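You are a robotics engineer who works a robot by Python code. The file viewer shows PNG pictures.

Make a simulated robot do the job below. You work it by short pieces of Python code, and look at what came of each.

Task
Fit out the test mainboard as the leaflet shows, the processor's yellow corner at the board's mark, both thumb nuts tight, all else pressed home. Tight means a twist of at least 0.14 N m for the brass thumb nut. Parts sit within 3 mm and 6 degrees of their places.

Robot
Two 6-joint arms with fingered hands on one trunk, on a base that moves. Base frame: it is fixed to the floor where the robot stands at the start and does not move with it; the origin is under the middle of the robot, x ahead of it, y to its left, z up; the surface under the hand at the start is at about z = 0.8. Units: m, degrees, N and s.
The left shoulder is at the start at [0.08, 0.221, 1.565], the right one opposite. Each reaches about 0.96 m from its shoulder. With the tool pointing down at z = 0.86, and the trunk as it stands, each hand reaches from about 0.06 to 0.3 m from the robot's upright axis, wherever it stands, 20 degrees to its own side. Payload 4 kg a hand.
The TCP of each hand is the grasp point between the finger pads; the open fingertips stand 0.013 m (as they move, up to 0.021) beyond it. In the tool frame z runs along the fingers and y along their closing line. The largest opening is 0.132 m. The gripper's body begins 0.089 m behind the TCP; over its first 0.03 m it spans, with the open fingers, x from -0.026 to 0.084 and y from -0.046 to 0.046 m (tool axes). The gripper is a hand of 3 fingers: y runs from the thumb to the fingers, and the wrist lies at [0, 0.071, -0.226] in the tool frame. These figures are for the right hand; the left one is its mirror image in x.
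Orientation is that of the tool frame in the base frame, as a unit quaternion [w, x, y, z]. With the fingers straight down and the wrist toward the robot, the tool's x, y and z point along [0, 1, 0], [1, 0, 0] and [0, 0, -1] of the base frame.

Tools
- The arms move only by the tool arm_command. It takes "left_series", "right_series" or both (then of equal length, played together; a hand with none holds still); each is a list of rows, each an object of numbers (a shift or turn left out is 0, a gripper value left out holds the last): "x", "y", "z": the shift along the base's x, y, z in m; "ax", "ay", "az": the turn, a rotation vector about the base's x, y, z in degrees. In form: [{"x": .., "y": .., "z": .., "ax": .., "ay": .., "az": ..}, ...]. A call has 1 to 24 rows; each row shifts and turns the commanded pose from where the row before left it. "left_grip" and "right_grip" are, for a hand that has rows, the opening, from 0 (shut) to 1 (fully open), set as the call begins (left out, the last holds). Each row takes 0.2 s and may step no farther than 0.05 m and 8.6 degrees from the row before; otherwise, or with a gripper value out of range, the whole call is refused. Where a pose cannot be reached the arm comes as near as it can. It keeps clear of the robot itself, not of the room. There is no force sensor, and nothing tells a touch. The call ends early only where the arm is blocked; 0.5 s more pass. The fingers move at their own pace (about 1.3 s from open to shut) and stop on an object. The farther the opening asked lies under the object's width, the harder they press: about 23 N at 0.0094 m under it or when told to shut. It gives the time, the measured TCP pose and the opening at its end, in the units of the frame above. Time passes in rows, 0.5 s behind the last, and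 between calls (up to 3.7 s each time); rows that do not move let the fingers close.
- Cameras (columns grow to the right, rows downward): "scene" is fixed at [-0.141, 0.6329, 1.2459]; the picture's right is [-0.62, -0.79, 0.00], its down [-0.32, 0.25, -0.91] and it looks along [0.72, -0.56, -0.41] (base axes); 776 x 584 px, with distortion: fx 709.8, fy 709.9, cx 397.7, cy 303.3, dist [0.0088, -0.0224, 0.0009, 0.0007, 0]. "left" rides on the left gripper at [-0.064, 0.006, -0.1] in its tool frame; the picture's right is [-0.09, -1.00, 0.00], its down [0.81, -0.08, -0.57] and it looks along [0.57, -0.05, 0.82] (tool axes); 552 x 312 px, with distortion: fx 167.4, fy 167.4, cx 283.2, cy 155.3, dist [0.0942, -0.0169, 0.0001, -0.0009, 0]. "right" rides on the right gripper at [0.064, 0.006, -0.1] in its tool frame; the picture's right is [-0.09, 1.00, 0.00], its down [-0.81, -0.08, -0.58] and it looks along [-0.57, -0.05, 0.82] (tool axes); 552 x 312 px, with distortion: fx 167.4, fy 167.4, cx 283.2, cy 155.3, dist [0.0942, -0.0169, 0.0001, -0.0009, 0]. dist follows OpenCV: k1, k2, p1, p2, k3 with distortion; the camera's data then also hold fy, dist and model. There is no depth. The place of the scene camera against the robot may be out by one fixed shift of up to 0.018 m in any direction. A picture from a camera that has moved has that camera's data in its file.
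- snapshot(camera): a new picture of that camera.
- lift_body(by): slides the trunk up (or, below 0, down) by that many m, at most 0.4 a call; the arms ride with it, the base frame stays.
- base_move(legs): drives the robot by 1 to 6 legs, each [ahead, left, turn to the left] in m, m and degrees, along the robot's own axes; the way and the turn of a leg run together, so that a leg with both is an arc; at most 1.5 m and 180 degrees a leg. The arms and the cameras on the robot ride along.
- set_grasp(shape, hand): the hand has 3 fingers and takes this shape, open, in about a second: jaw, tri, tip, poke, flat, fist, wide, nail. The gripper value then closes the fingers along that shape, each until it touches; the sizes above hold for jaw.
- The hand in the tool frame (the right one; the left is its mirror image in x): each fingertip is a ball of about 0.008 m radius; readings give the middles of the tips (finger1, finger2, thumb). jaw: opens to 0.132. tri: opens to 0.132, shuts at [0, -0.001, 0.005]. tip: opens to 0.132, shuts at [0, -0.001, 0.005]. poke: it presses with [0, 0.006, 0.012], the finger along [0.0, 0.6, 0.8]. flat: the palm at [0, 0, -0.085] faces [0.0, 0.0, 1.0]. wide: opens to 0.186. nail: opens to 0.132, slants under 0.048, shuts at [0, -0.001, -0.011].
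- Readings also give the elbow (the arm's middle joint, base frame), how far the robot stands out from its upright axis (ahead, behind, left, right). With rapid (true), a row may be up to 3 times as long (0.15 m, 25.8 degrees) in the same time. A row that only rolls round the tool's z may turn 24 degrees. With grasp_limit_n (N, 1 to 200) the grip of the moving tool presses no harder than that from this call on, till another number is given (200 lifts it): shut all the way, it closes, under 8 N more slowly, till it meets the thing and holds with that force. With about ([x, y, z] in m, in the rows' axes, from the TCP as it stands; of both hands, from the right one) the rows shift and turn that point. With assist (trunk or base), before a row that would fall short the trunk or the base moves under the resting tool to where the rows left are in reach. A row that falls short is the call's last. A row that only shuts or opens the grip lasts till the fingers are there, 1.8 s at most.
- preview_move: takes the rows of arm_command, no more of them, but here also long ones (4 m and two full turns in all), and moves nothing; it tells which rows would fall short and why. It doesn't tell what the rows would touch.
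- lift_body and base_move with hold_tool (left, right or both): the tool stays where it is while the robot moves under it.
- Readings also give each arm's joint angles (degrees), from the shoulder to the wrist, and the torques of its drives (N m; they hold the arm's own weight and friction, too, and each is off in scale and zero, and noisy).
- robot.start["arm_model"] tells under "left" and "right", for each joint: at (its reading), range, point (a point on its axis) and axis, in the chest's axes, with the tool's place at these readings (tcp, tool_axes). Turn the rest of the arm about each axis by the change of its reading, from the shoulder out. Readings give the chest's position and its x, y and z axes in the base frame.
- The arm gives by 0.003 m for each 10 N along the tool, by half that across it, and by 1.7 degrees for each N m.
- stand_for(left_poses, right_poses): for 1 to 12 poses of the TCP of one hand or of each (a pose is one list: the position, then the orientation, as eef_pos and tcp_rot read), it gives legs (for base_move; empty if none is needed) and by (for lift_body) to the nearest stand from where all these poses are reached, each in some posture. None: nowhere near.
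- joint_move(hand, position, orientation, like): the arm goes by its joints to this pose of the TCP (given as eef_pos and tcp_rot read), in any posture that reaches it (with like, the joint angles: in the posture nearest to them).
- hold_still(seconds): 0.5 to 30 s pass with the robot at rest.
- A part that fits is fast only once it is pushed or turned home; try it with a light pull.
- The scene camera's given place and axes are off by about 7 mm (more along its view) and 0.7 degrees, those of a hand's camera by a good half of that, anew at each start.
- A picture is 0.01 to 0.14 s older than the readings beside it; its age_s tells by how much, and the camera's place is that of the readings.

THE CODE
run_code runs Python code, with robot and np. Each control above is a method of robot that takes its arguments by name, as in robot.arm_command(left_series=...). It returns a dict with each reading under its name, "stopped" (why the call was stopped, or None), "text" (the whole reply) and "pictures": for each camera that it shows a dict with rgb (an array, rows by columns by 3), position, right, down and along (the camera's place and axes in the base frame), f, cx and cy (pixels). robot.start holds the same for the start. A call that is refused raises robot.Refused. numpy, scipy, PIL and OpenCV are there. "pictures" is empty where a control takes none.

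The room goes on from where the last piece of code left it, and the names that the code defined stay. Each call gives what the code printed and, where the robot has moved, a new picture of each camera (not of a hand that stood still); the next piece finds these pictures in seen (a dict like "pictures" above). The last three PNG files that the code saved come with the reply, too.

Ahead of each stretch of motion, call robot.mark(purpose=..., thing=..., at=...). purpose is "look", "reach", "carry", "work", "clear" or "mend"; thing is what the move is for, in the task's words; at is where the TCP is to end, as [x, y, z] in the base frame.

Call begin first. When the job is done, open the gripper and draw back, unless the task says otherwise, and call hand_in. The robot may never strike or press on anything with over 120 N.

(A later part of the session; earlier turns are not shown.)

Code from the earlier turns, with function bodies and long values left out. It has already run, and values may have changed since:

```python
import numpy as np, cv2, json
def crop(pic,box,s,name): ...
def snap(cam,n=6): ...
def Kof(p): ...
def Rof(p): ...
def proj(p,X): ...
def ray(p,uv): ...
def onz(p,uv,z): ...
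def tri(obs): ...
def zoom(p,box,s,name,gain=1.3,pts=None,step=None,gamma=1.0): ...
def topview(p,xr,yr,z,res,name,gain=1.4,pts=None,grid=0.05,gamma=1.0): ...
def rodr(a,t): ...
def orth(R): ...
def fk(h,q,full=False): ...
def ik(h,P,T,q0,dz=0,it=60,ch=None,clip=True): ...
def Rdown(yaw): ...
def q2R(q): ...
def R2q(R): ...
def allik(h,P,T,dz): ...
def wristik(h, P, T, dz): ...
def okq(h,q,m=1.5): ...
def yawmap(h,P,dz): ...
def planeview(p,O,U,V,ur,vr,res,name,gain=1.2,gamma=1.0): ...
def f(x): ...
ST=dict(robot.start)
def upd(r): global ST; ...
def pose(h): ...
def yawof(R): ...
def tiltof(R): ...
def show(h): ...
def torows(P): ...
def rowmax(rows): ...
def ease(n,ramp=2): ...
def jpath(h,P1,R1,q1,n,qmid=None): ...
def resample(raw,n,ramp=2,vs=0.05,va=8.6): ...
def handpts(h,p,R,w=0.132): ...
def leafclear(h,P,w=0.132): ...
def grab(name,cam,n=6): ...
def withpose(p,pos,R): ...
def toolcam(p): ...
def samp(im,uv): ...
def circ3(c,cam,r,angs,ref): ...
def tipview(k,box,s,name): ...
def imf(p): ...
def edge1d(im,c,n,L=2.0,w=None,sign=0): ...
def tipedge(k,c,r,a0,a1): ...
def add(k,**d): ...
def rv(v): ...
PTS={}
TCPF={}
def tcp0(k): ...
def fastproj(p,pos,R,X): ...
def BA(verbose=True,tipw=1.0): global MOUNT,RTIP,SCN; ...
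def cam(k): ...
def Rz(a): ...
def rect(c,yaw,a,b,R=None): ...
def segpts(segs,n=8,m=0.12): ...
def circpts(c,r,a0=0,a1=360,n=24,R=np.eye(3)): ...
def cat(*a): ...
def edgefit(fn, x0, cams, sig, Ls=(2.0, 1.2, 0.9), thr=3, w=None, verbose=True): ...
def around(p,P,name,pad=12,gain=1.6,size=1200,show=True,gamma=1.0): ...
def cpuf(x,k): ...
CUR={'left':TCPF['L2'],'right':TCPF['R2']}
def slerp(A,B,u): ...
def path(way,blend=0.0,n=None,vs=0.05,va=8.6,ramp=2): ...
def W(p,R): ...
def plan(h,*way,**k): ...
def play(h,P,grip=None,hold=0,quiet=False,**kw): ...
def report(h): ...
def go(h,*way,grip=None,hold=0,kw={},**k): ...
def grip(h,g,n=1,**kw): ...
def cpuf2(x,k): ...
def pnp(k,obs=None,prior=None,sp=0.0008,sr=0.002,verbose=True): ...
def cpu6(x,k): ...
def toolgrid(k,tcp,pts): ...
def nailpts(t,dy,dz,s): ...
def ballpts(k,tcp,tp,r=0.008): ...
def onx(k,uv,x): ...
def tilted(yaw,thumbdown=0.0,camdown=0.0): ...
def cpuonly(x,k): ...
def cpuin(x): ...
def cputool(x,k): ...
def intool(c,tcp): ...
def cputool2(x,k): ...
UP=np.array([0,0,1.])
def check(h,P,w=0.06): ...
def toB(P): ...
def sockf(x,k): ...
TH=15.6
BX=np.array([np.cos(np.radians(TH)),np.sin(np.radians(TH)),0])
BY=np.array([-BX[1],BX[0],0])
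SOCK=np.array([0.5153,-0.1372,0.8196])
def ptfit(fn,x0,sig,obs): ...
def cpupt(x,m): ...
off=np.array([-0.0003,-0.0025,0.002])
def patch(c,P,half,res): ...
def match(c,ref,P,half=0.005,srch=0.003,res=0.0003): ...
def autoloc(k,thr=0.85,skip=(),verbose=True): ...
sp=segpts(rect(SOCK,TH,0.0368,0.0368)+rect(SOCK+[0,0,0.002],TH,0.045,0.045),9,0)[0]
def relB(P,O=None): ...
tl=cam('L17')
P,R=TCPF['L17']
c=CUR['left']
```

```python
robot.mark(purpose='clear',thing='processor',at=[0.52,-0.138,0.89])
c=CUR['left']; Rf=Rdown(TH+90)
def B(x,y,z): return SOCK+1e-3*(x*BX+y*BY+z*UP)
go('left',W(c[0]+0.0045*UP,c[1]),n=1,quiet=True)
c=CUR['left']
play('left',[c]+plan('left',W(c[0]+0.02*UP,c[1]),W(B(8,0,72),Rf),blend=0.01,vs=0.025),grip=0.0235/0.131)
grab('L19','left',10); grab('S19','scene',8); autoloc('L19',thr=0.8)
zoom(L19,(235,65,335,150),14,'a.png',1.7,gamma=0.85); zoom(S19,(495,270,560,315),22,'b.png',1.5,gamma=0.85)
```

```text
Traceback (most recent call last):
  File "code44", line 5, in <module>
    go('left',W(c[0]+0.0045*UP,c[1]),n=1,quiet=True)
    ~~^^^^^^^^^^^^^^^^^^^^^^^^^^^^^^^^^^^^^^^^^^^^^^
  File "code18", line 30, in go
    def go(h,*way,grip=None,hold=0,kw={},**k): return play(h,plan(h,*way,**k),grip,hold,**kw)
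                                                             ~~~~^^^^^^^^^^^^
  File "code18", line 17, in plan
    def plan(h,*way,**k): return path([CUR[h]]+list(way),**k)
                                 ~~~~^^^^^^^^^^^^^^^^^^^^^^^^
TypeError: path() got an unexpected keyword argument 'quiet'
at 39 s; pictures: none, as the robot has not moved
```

```python
c=CUR['left']
go('left',W(c[0]+0.0045*UP,c[1]),n=1)
c=CUR['left']
play('left',[c]+plan('left',W(c[0]+0.02*UP,c[1]),W(B(8,0,72),Rf),blend=0.01,vs=0.025),grip=0.0235/0.131)
grab('L19','left',10); grab('S19','scene',8); autoloc('L19',thr=0.8)
zoom(L19,(235,65,335,150),14,'a.png',1.7,gamma=0.85); zoom(S19,(495,270,560,315),22,'b.png',1.5,gamma=0.85)
```

```text
left t=39.5 p=[ 0.5147 -0.1365  0.8207] err(mm)=[ 0.7 -1.6  0.1] yaw=105.40 tilt=[ 0.21 -0.67] w=0.0187 q=[-34.7, 19.5, 0.0, 69.0, 29.4, -58.5, 131.2] stop=None
   > left joints allow a turn about the tool's z of: [90.0, -30.0]
left t=41.9 p=[ 0.5233 -0.1378  0.8921] err(mm)=[ 0.3 -2.8  0.5] yaw=105.98 tilt=[-0.03  0.23] w=0.0240 q=[-34.4, 20.6, 0.0, 79.2, 26.0, -69.1, 137.6] stop=None
   > left joints allow a turn about the tool's z of: [100.0, -30.0]
{'chipA': 0.91, 'hold_c': 0.99, 'yel': 0.97, 'screwNR': 0.98, 'latch_a0': 0.96, 'latch_b0': 0.95, 'atxNL': 0.98, 'atxFL': 0.99, 'atxNR': 0.95, 'atxFR': 0.89, 'smd4': 0.8, 'smd5': 0.84, 'smd6': 0.82, 'smd7': 0.94, 'smd9': 0.92, 'smd10': 0.85, 'smd13': 0.96, 'smd14': 0.96, 'smd15': 0.91}
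L19 tcp [ 0.5235 -0.136   0.8922] d [0.1 1.4 0.4] yaw 105.86 [-0.02  0.18] {'hold_c': [-0.1, 0.2], 'latch_a0': [0.1, 0.0], 'latch_b0': [0.1, -0.0], 'yel': [-0.1, 0.1], 'screwNR': [0.1, 0.0], 'chipA': [-0.2, -0.0], 'atxFL': [-0.1, 0.2], 'atxFR': [-0.2, -0.1], 'atxNR': [-0.1, 0.1], 'atxNL': [0.1, -0.1], 'smd4': [-0.0, -0.1], 'smd5': [0.2, -0.1], 'smd6': [-0.2, 0.1], 'smd7': [-0.2, 0.2], 'smd9': [0.1, -0.1], 'smd10': [0.0, -0.1], 'smd13': [0.1, -0.1], 'smd14': [0.3, 0.0], 'smd15': [0.1, -0.2]}
at 42 s; pictures: scene, left, a.png, b.png
```

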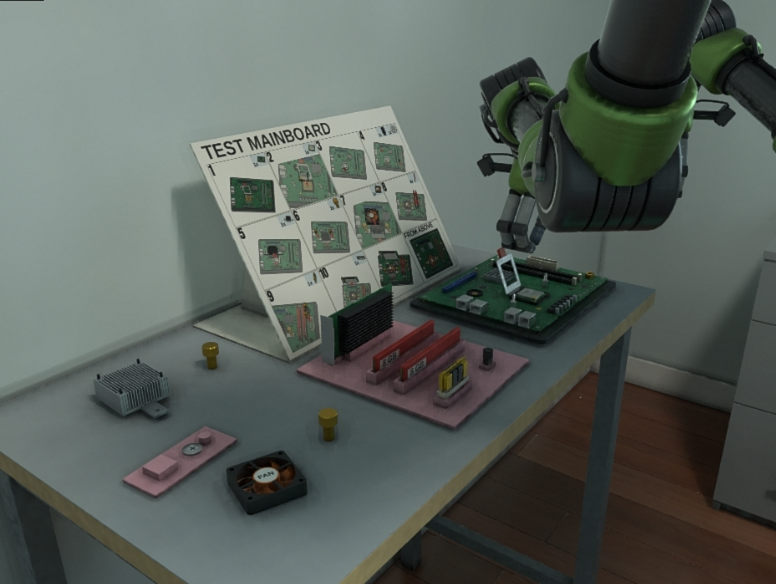

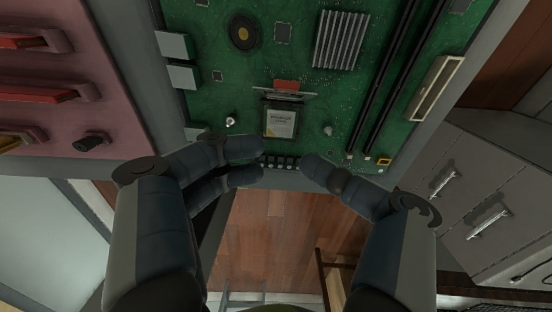

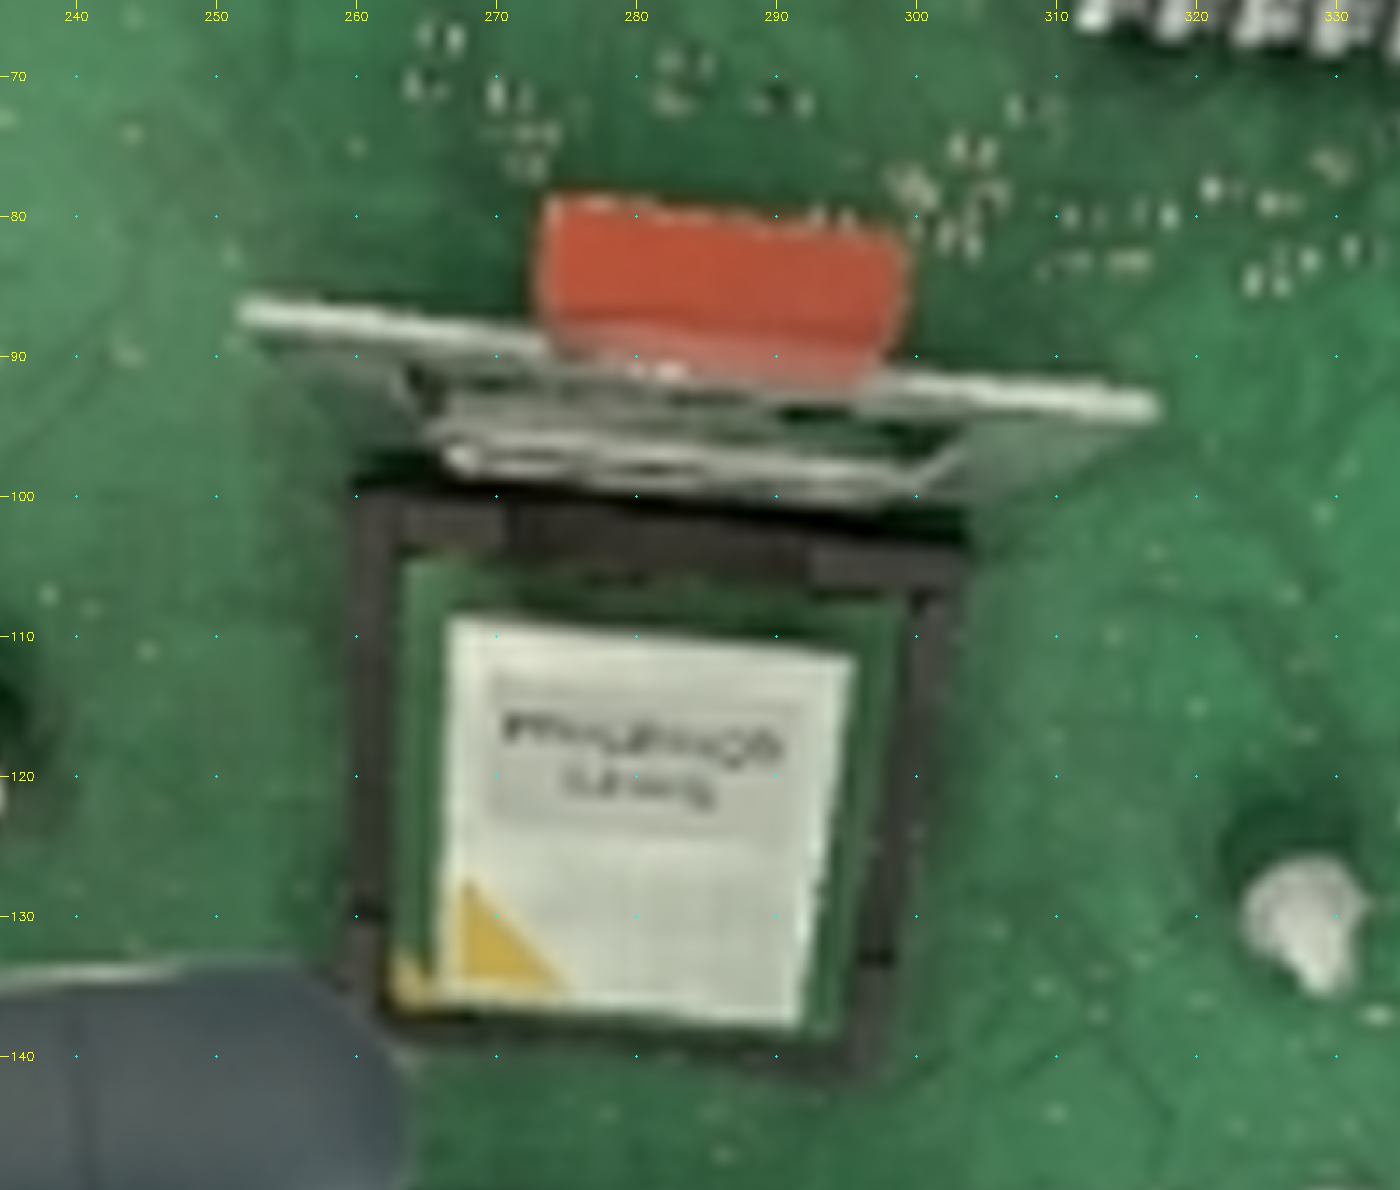

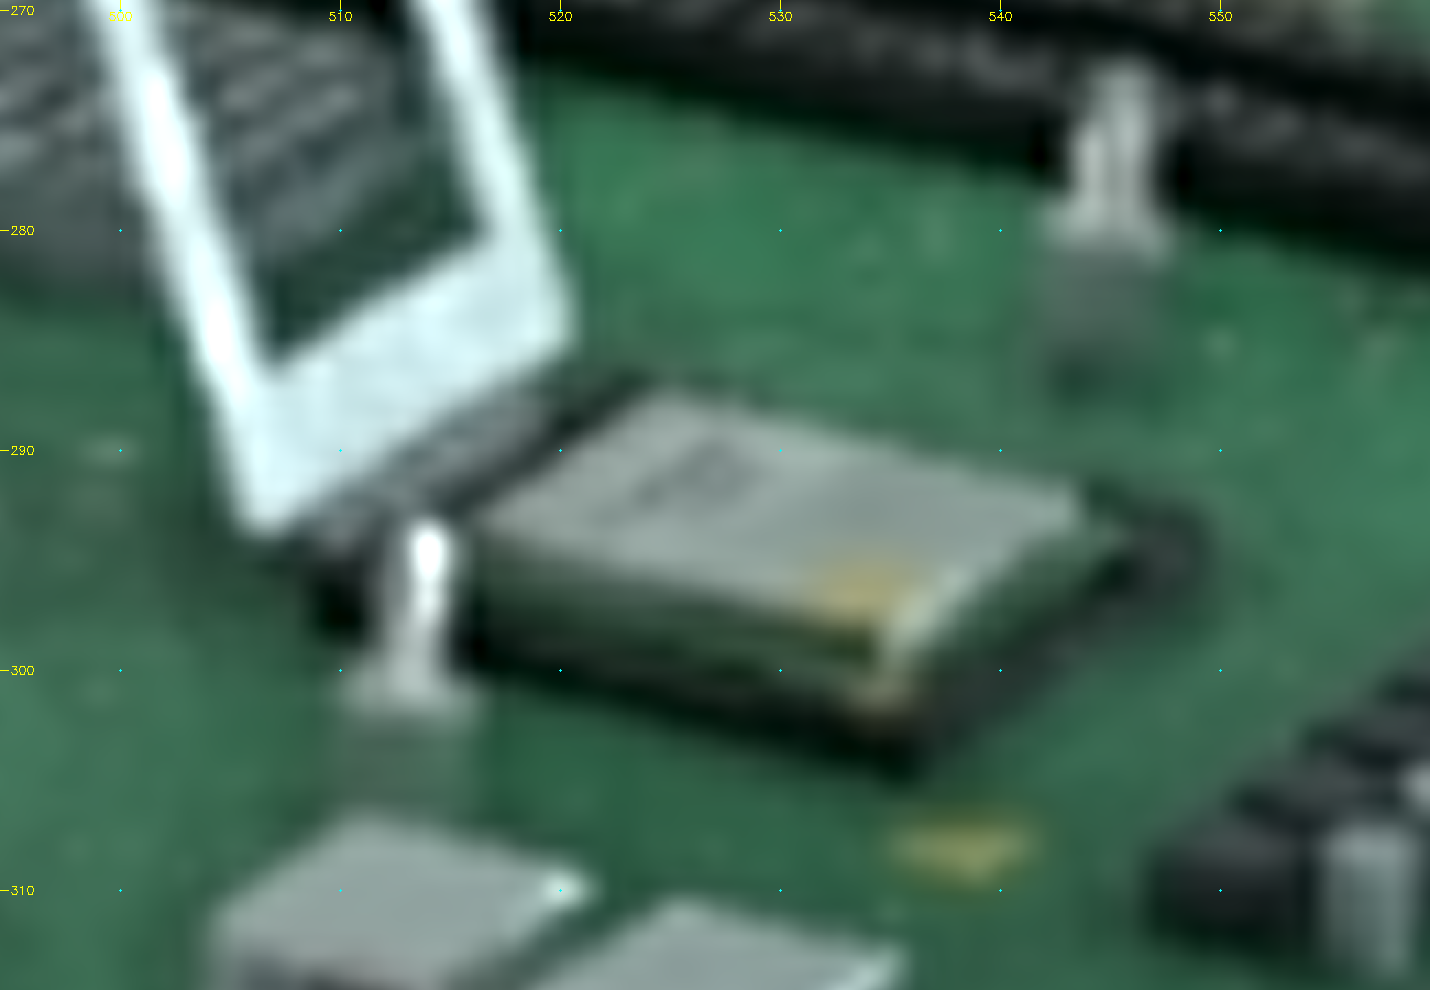

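```python
for a,b in zip([(266.7,108.6),(295.6,111.4),(291.7,137.9),(265.6,136.3)],[(516.5,293.2),(524.5,287),(543.6,292),(535.5,298)]):
    X,e=tri([(cam('L19'),a),(cam('S19'),b)]); print(relB(X),e)
CUR['left']=TCPF['L19']
def ballat(phi,d,rho=60):
    f=np.radians(phi); x=26.5-rho*np.cos(f)+d*np.sin(f); z=2.7+rho*np.sin(f)+d*np.cos(f)
    return B(x+12,-6.5,z-10.5)
print(relB(ballat(112.4,17)),relB(ballat(0,14.5)))
robot.mark(purpose='reach',thing='socket frame',at=list(ballat(112.4,17)))
pl=plan('left',W(B(30,-3,80),Rf),W(B(82,-6.5,79),Rf),W(B(82,-6.5,50),Rf),W(ballat(112.4,18),Rf),blend=0.008,vs=0.02)
check('left',pl,0.02); print(relB([p for p,R in pl]))
```

```text
[[14.83 14.55  4.42]] [[0.3, 0.6], [-0.4, 0.1]]
[[ 15.78 -15.08   4.74]] [[-0.1, -0.2], [0.2, -0.0]]
[[-15.99 -15.1    4.25]] [[-0.1, -0.2], [0.1, -0.1]]
[[-16.96  14.81   4.76]] [[0.1, 0.1], [-0.1, 0.0]]
[[77.08 -6.5  41.19]] [[-21.5  -6.5   6.7]]
rows 8 max [0.018 0.172] leaf (np.float64(0.069), np.float64(0.188))
every row is in reach
[[ 8.23 -1.04 72.57]
 [14.02 -1.56 74.54]
 [25.65 -2.6  78.31]
 [43.89 -3.93 79.73]
 [62.25 -5.17 79.38]
 [79.92 -6.36 76.56]
 [82.   -6.5  58.63]
 [80.31 -6.5  46.49]
 [78.01 -6.5  40.81]]
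at 42 s; pictures: scene
```

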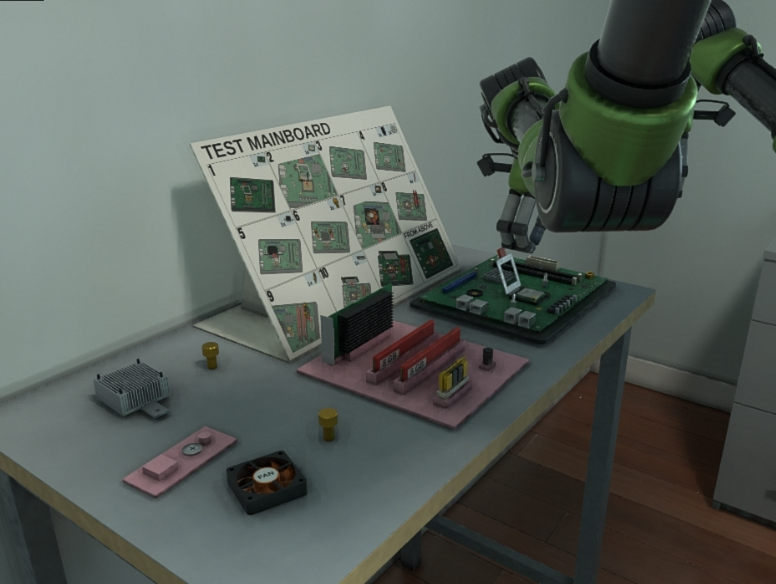

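```python
play('left',pl,grip=0.02)
grab('S20','scene',2); grab('L20','left',4); zoom(S20,(450,215,570,315),11,'a.png',1.5,gamma=0.85)
robot.mark(purpose='work',thing='socket frame',at=list(ballat(0,15)))
way=[W(ballat(f,np.interp(f,[0,25,45,100,112],[15.5,14,12,12,14])),Rf) for f in np.arange(108,-1,-9)]
go('left',*way,vs=0.014)
grab('S21','scene',6); grab('L21','left',8); autoloc('L21',thr=0.8); print(relB(TCPF['L21'][0]),ST['left_joint torques'])
zoom(S21,(490,255,575,320),16,'b.png',1.5,gamma=0.85); zoom(L21,(215,60,350,190),9,'c.png',1.7,gamma=0.85)
```

```text
left t=44.0 p=[ 0.5933 -0.1239  0.8605] err(mm)=[ 1.1 -1.4  0.1] yaw=105.52 tilt=[-0.29 -0.39] w=0.0030 q=[-29.1, 30.4, 0.0, 58.6, 31.5, -62.4, 126.4] stop=None
   > left joints allow a turn about the tool's z of: [50.0, -30.0]
left t=46.8 p=[ 0.496  -0.1508  0.8284] err(mm)=[-0.3 -1.6  1.1] yaw=105.40 tilt=[-0.31 -0.27] w=0.0030 q=[-37.2, 18.7, 0.0, 71.3, 27.3, -59.3, 135.0] stop=None
   > left joints allow a turn about the tool's z of: [100.0, -20.0]
{'latch_b0': 0.95, 'atxNL': 0.97, 'smd3': 0.84, 'smd4': 0.81, 'smd7': 0.87, 'smd8': 0.82}
L21 tcp [ 0.4966 -0.1495  0.8275] d [ 0.9  1.5 -1.1] yaw 105.46 [-0.3  -0.28] {'latch_b0': [0.3, -0.3], 'atxNL': [0.1, 0.2], 'smd3': [0.0, 0.2], 'smd4': [-0.2, -0.2], 'smd7': [-0.0, 0.2], 'smd8': [-0.3, -0.4]}
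[[-21.36  -6.84   7.9 ]] [0.73, 12.78, 0.32, 5.87, 0.29, 0.7, 0.22]
at 47 s; pictures: scene, left, a.png, b.png, c.png
```

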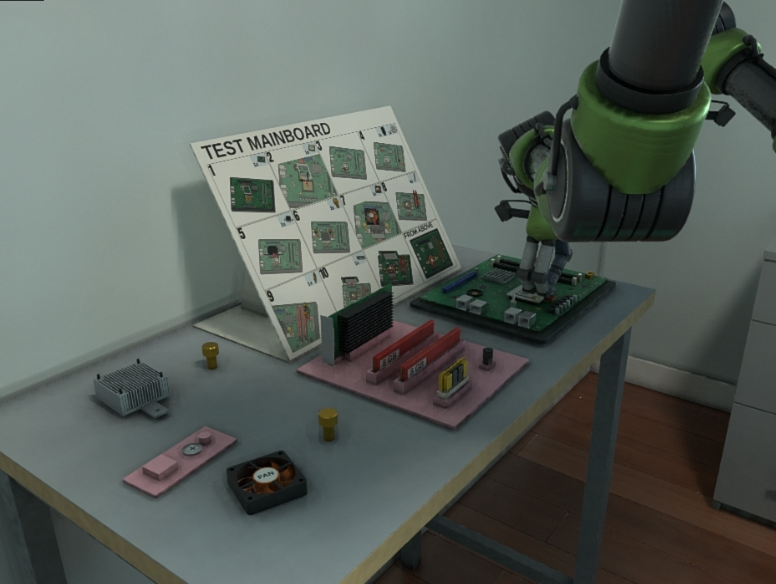

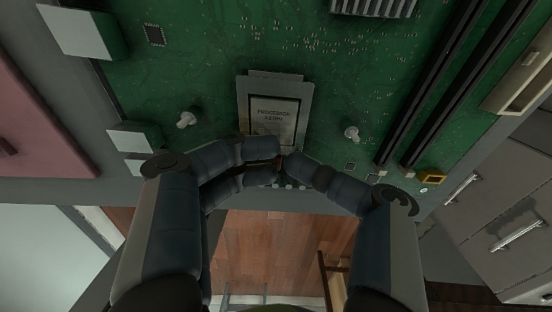

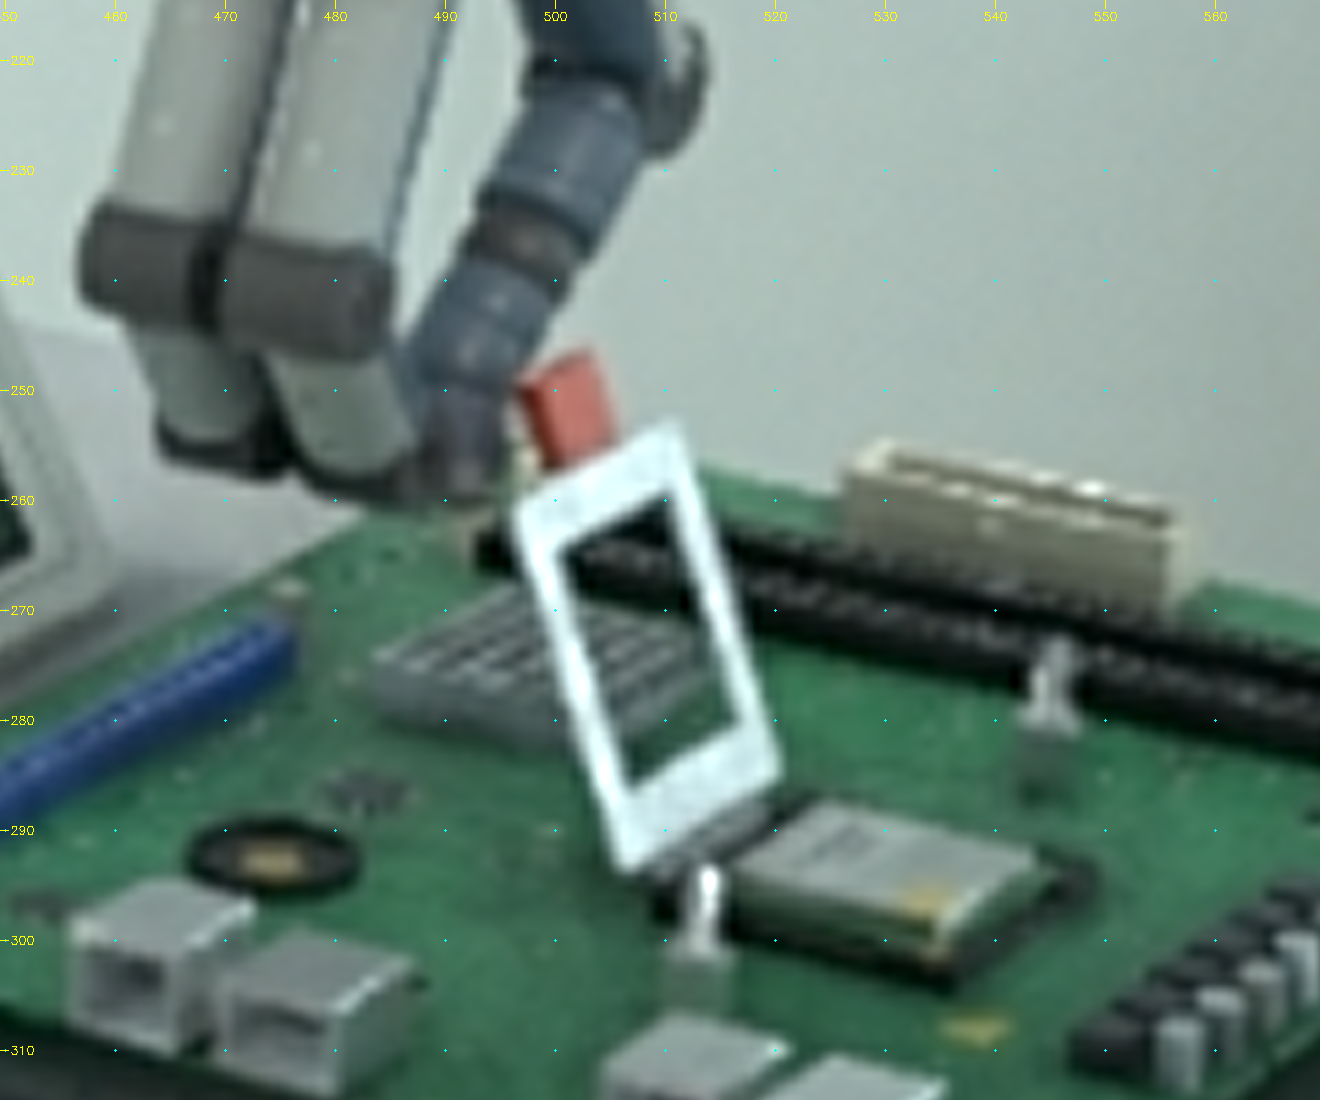

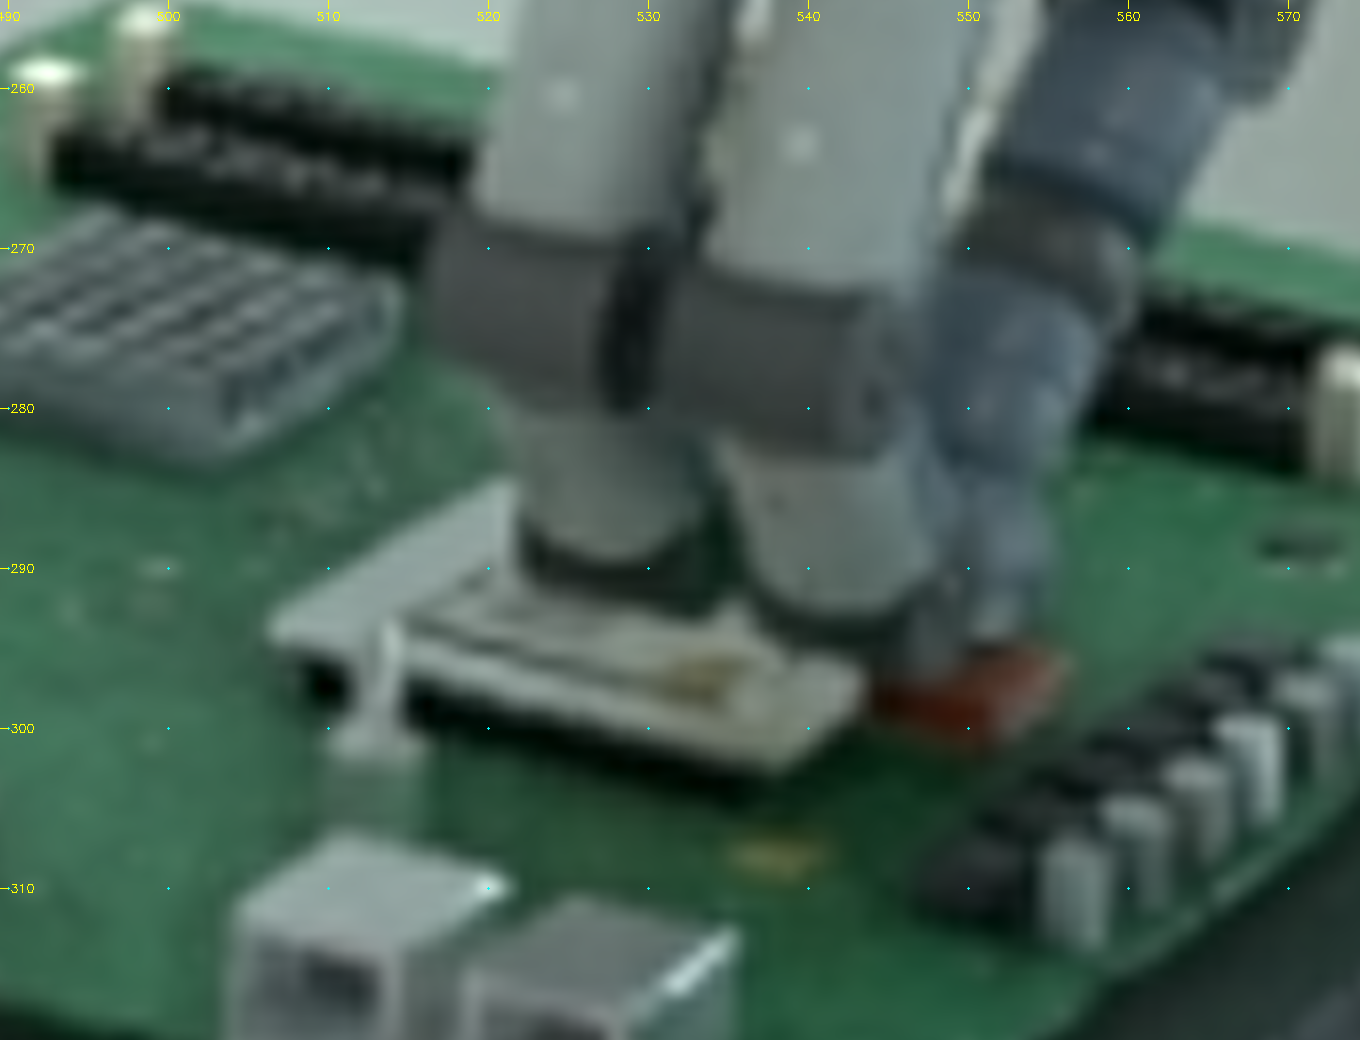

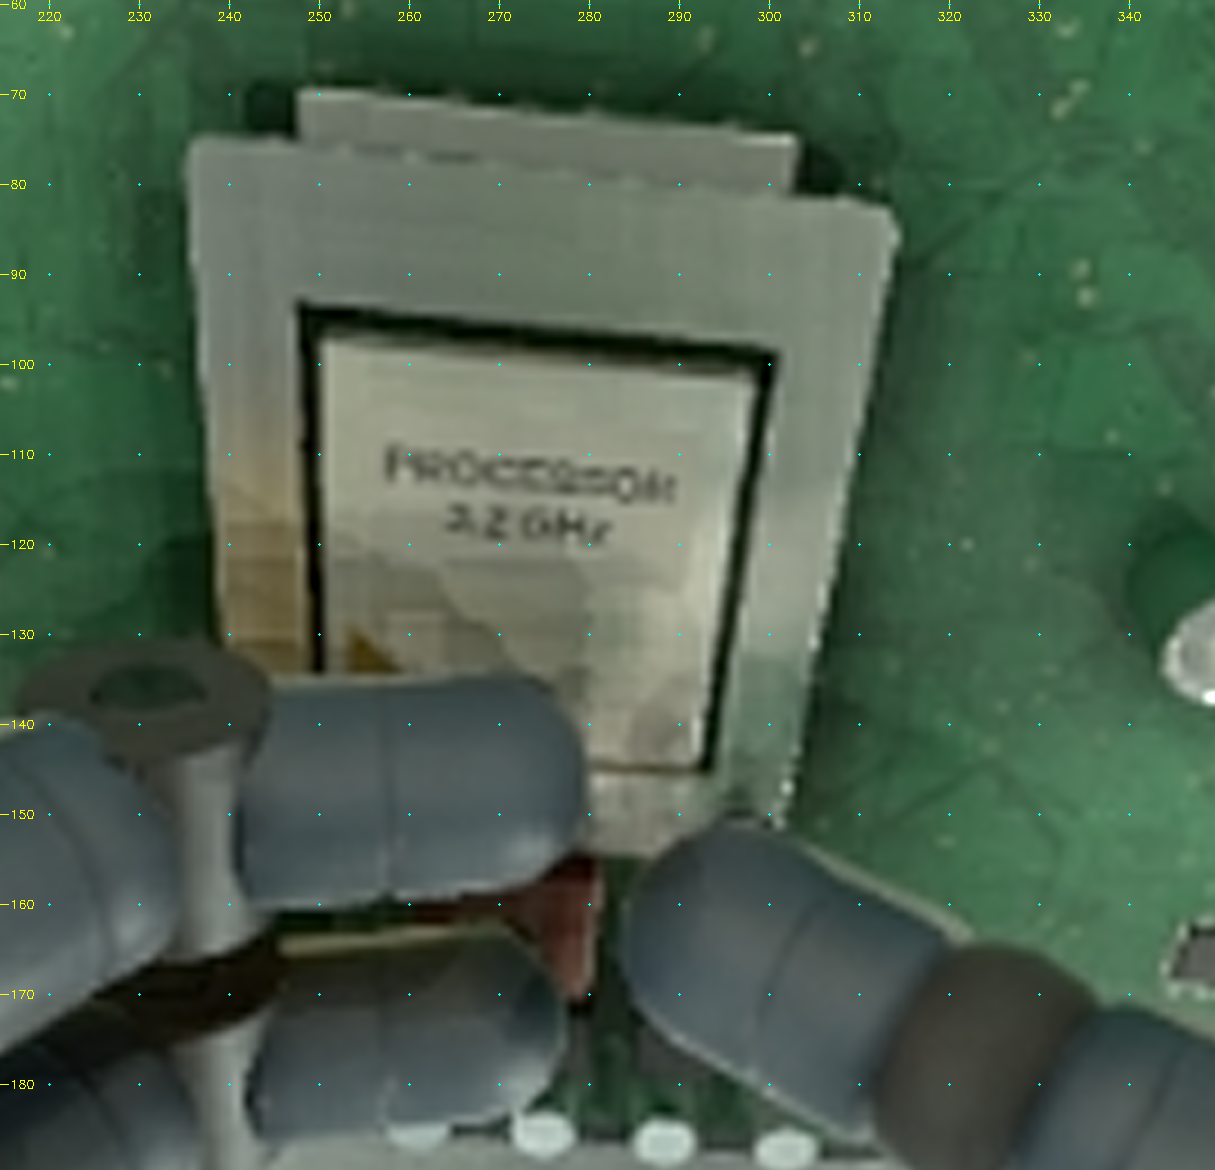

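```python
c=CUR['left']
go('left',W(c[0]-0.006*UP,c[1]),n=3)
grab('S22','scene',6); grab('L22','left',8); autoloc('L22',thr=0.8); print(relB(TCPF['L22'][0]),ST['left_joint torques'],ST['left_fingertips'])
zoom(S22,(490,255,575,320),16,'b.png',1.5,gamma=0.85); zoom(L22,(215,60,350,190),9,'c.png',1.7,gamma=0.85)
```

```text
left t=47.8 p=[ 0.4956 -0.1501  0.8232] err(mm)=[-0.7 -0.9  1.9] yaw=105.40 tilt=[-0.42 -0.29] w=0.0034 q=[-37.2, 18.8, 0.0, 70.4, 27.7, -58.6, 134.5] stop=None
   > left joints allow a turn about the tool's z of: [100.0, -20.0]
{'chipB': 0.81, 'yel': 0.96, 'screwNR': 0.97, 'latch_a0': 0.92, 'latch_b0': 0.94, 'atxNL': 0.93, 'smd3': 0.82, 'smd4': 0.82, 'smd7': 0.86}
L22 tcp [ 0.4963 -0.1488  0.8233] d [ 0.2  0.9 -0.3] yaw 105.42 [-0.28 -0.29] {'latch_a0': [-0.5, -0.3], 'latch_b0': [0.4, -0.3], 'yel': [-0.2, -0.0], 'screwNR': [-0.1, -0.2], 'chipB': [0.1, 0.3], 'atxNL': [0.4, 0.2], 'smd3': [-0.0, 0.1], 'smd4': [-0.3, -0.1], 'smd7': [0.1, 0.1]}
[[-21.45  -6.1    3.67]] [0.68, 11.4, -0.11, 4.82, 0.21, 0.64, 0.21] [[-0.0118, 0.01, -0.011], [0.0118, 0.0084, -0.0124], [-0.0001, -0.0108, -0.0118]]
at 48 s; pictures: scene, left, b.png, c.png
```

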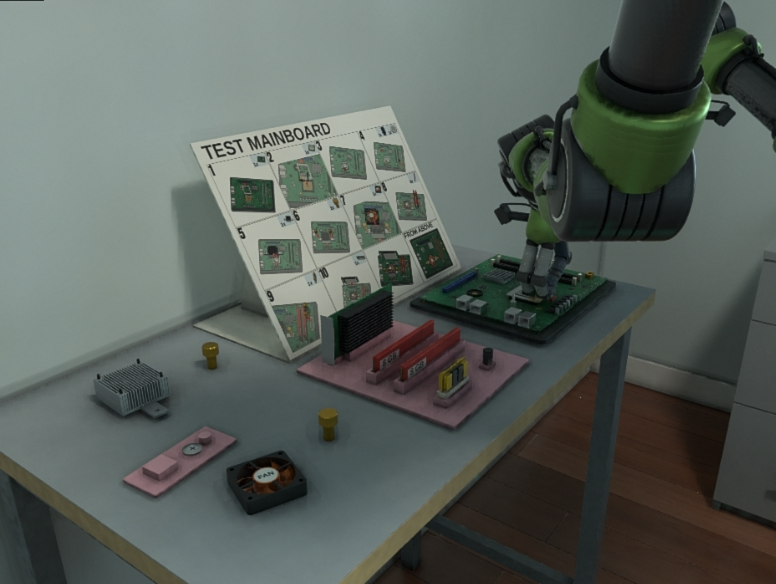

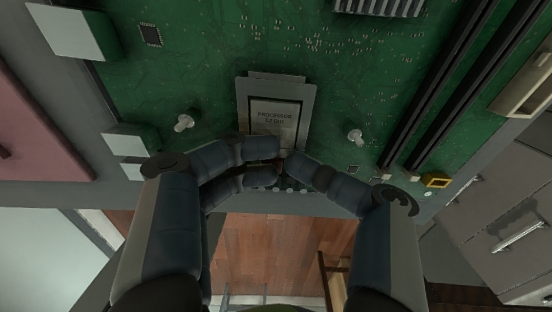

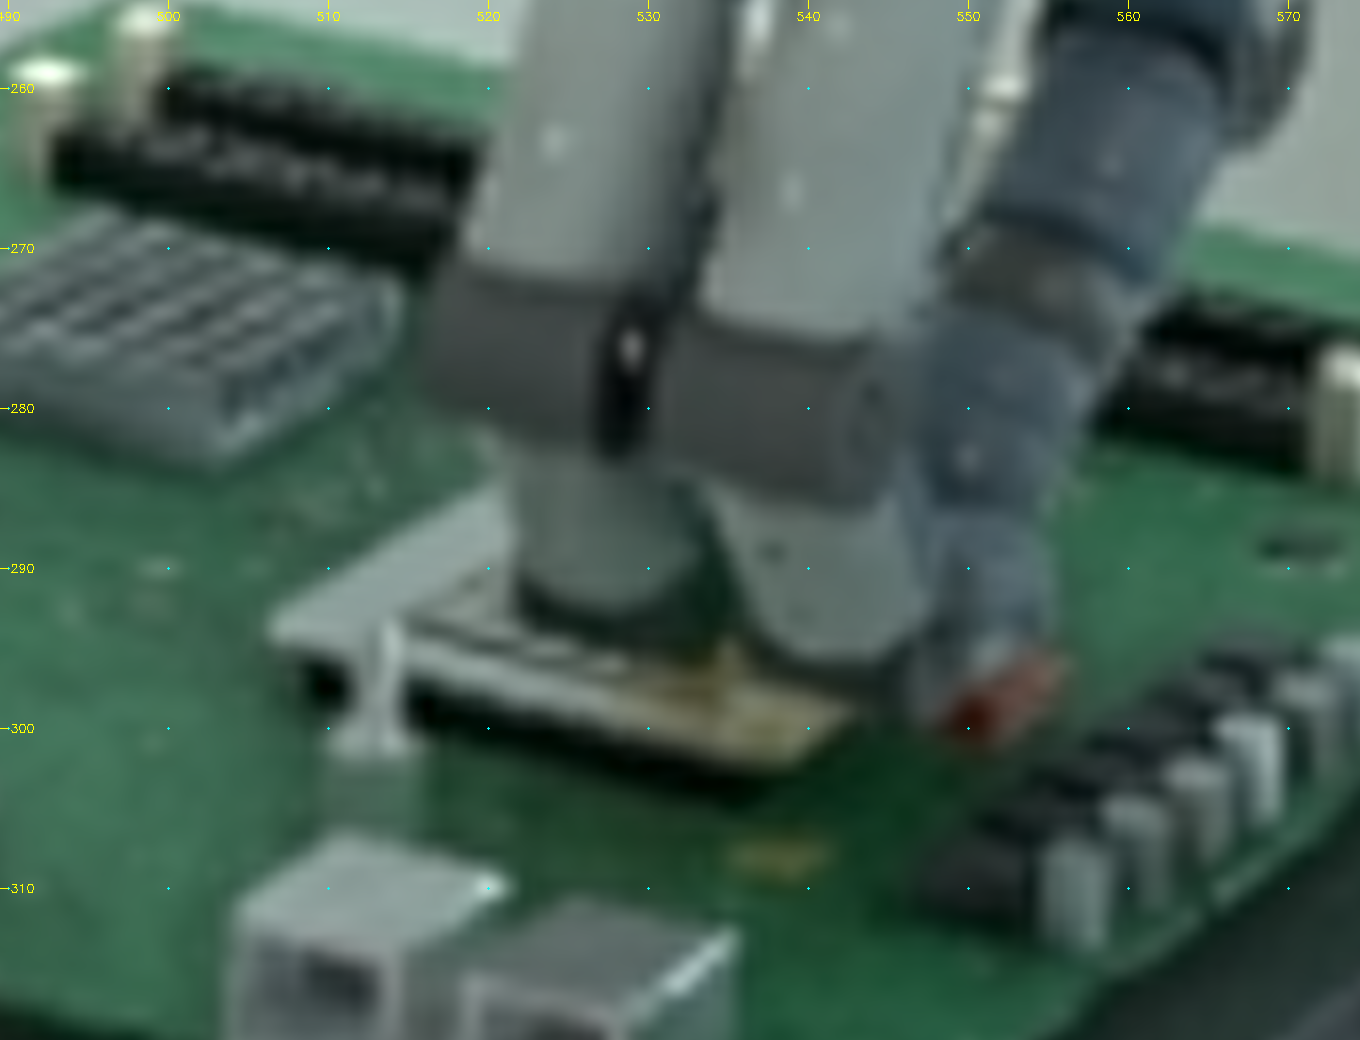

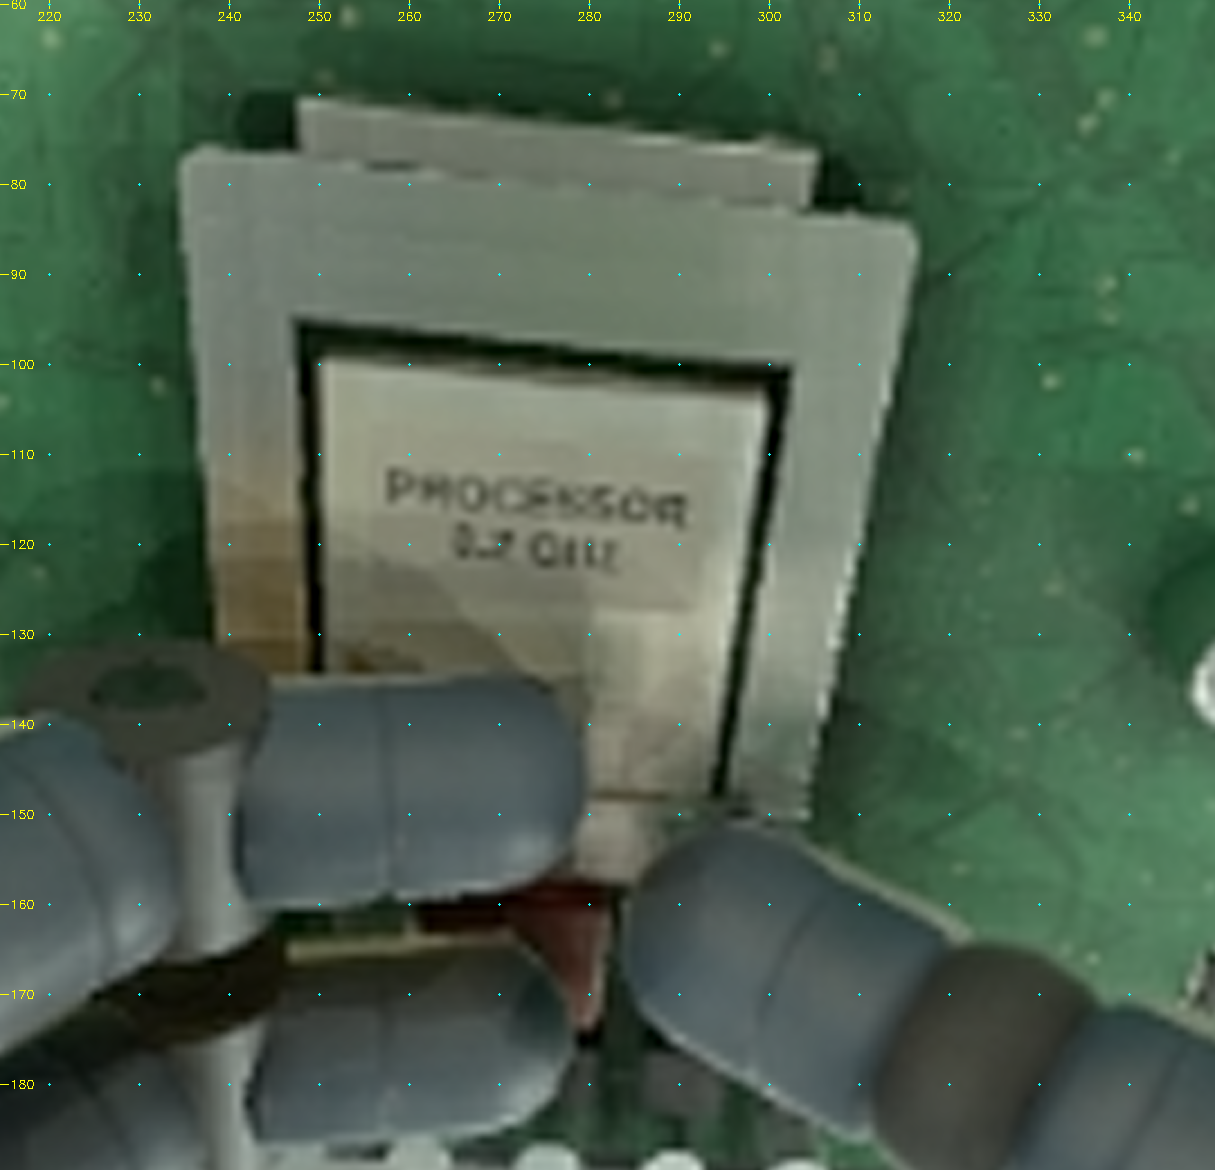

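```python
def onplane(c,uv,O,n):
    d=ray(c,uv); t=((O-c['position'])@n)/(d@n); return np.squeeze(c['position']+d*t[:,None])
cS=cam('S22')
im=imf(S22)
# lower edge of the bright left bar
pts=[]
for u in np.arange(516,536,2.):
    v0=295.6+(u-511)*0.245; t,m=edge1d(im,(u,v0+0.6),(0,1),2.0,[1,1,1],-1); pts.append((u,v0+0.6+t))
print(np.round(pts,1).tolist()); print(relB(onplane(cS,pts,B(0,22.9,0),BY)))
X,e=tri([(cam('L21'),(235.5,75)),(cam('S21'),(506.3,293.5))]); print('hinge corner',relB(X),e)
X,e=tri([(cam('L21'),(279.5,171)),(cam('S21'),(556.3,295.3))]); print('tab corner',relB(X),e)
print(np.abs(S22['f32']-S21['f32'])[298:303,528:540].mean())
```

```text
[[516.0, 296.6], [518.0, 297.4], [520.0, 297.6], [522.0, 298.5], [524.0, 298.9], [526.0, 299.2], [528.0, 300.2], [530.0, 300.5], [532.0, 301.0], [534.0, 301.6]]
[[ 10.48  22.9    2.91]
 [  7.15  22.9    2.55]
 [  3.89  22.9    3.02]
 [  0.56  22.9    2.33]
 [ -2.69  22.9    2.62]
 [ -5.92  22.9    2.92]
 [ -9.23  22.9    2.14]
 [-12.44  22.9    2.47]
 [-15.67  22.9    2.43]
 [-18.9   22.9    2.29]]
hinge corner [[26.87 22.59  3.83]] [[-0.0, -0.0], [0.0, -0.0]]
tab corner [[-39.62  -7.5    7.23]] [[-0.0, -0.1], [0.0, -0.0]]
6.942592
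at 48 s; pictures: none, as the robot has not moved
```

```python
c=CUR['left']
go('left',W(c[0]-0.004*UP,c[1]),n=2); print(ST['left_joint torques'],ST['left_fingertips'])
grab('S23','scene',4); print(np.abs(S23['f32']-S22['f32'])[299:304,520:540].mean())
zoom(S23,(490,255,575,320),16,'b.png',1.5,gamma=0.85)
CUR['right']=pose('right')
cell=PTS['cell']; beep=PTS['beep']; print(cell,beep)
c=CUR['left']
pl=plan('left',W(c[0]+0.065*UP,c[1]),W([0.47,0.17,0.91],Rdown(145)),W([cell[0],cell[1]-0.01,0.875],Rdown(182)),W([cell[0],cell[1],0.828],Rdown(182)),blend=0.04,n=24)
pr=plan('right',W([beep[0]+0.003,beep[1]-0.04,0.92],Rdown(127)),W([beep[0],beep[1],0.885],Rdown(127)),blend=0.03,n=20); pr=[pr[0]]*4+pr
def check2(pl,pr):
    rl,rr=torows(pl),torows(pr); print(len(rl),np.round(rowmax(rl),3),np.round(rowmax(rr),3),leafclear('left',pl,0.06),leafclear('right',pr,0.06))
    d=min(np.linalg.norm(handpts('left',*a,0.05)[:,None]-handpts('right',*b,0.05)[None],axis=2).min() for a,b in zip(pl,pr)); print('hands apart',round(d,3))
    print(robot.preview_move(left_series=rl,right_series=rr)['text'].split('\n')[0])
def play2(pl,pr,lg=None,rg=None,**kw):
    a=dict(left_series=torows(pl),right_series=torows(pr))
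    if lg is not None: a['left_grip']=float(lg)
    if rg is not None: a['right_grip']=float(rg)
    r=upd(robot.arm_command(**a,**kw)); CUR['left']=pl[-1]; CUR['right']=pr[-1]; report('left'); report('right'); return r
check2(pl,pr)
```

```text
left t=48.7 p=[ 0.497  -0.1493  0.8229] err(mm)=[ 0.7 -0.1  5.6] yaw=105.29 tilt=[-0.3  -0.39] w=0.0034 q=[-37.0, 19.0, 0.0, 69.8, 28.0, -58.4, 134.2] stop=None
   > left joints allow a turn about the tool's z of: [100.0, -20.0]
[0.9, 9.16, -0.22, 2.39, -0.32, 0.97, 0.03] [[-0.0118, 0.01, -0.011], [0.0115, 0.0073, -0.0124], [-0.0001, -0.0108, -0.0118]]
1.8622221
[0.4717 0.4152 0.8078] [0.4133 0.0514 0.8294]
24 [0.03  4.875] [0.022 0.518] (np.float64(0.091), np.float64(0.195)) (np.float64(0.182), np.float64(0.359))
hands apart 0.094
every row is in reach
at 49 s; pictures: scene, b.png
```

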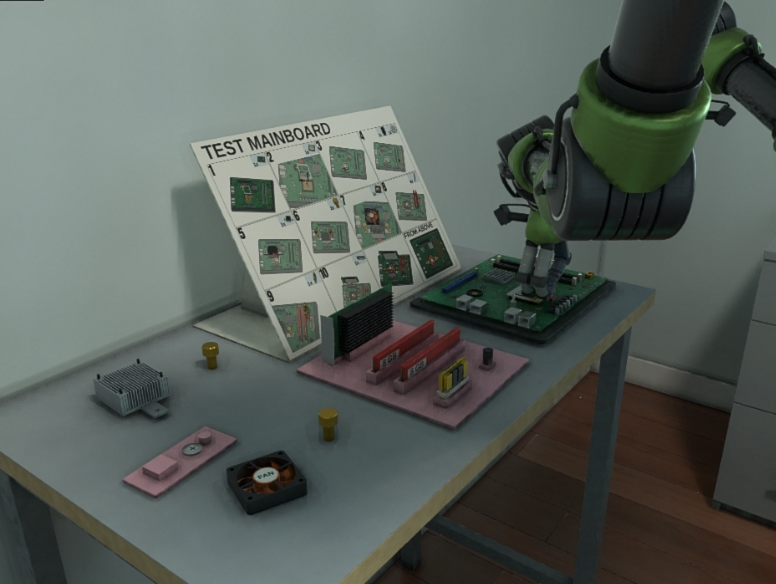

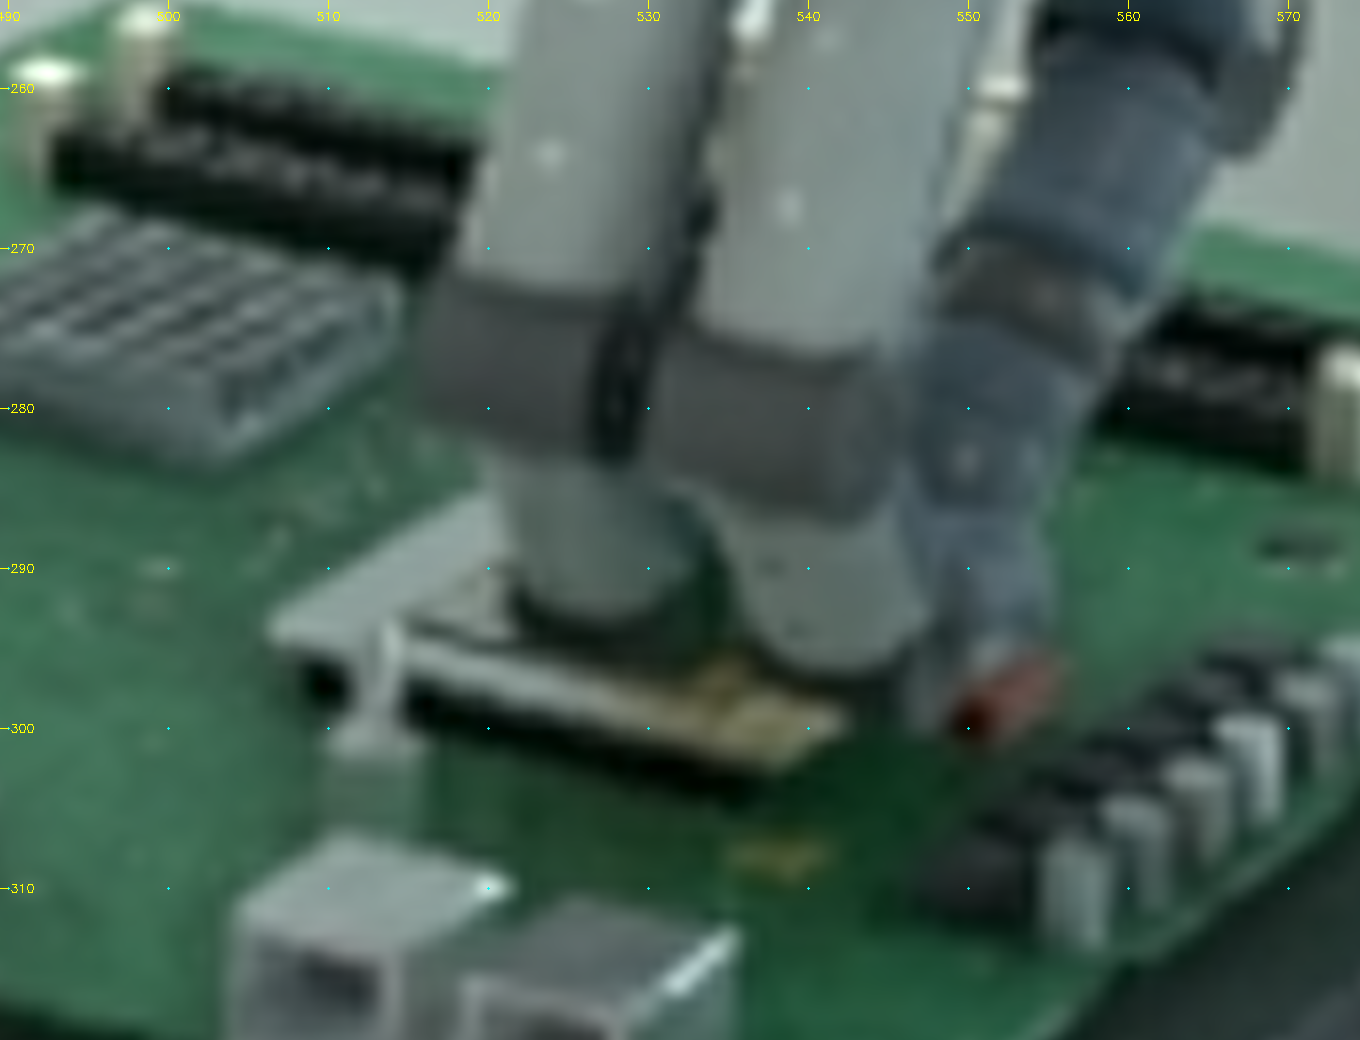

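```python
robot.mark(purpose='reach',thing='coin cell and beeper',at=[float(cell[0]),float(cell[1]),0.803])
play2(pl,pr,lg=0.017/0.131,rg=0.028/0.132); print(ST['left_fingertips'],ST['right_fingertips'])
grab('L24','left',10); grab('R24','right',12); grab('S24','scene',6)
zoom(L24,(225,70,345,185),11,'a.png',1.8); zoom(R24,(150,40,420,230),6,'b.png',1.5)
```

```text
left t=54.8 p=[0.4722 0.4161 0.8269] err(mm)=[ 0.5  0.9 -1.1] yaw=181.95 tilt=[ 0.17 -0.32] w=0.0177 q=[31.2, -1.4, 0.0, 96.8, 21.4, -60.9, 146.0] stop=None
   > left joints allow a turn about the tool's z of: [90.0, -20.0]
   > right joints allow a turn about the tool's z of: [10.0, -80.0]
right t=54.8 p=[0.4146 0.0523 0.8843] err(mm)=[ 1.3  0.9 -0.7] yaw=127.34 tilt=[-0.25 -0.33] w=0.0273 q=[-48.5, 9.4, 0.0, 93.5, -41.4, -107.2, -90.1] stop=None
   > left joints allow a turn about the tool's z of: [90.0, -20.0]
   > right joints allow a turn about the tool's z of: [10.0, -80.0]
[[-0.0124, 0.0159, -0.0109], [0.012, 0.0171, -0.0112], [0.0, -0.017, -0.0119]] [[0.012, 0.0222, 0.0045], [-0.0116, 0.0218, 0.0049], [0.0, -0.024, 0.0032]]
at 55 s; pictures: scene, right, left, a.png, b.png
```

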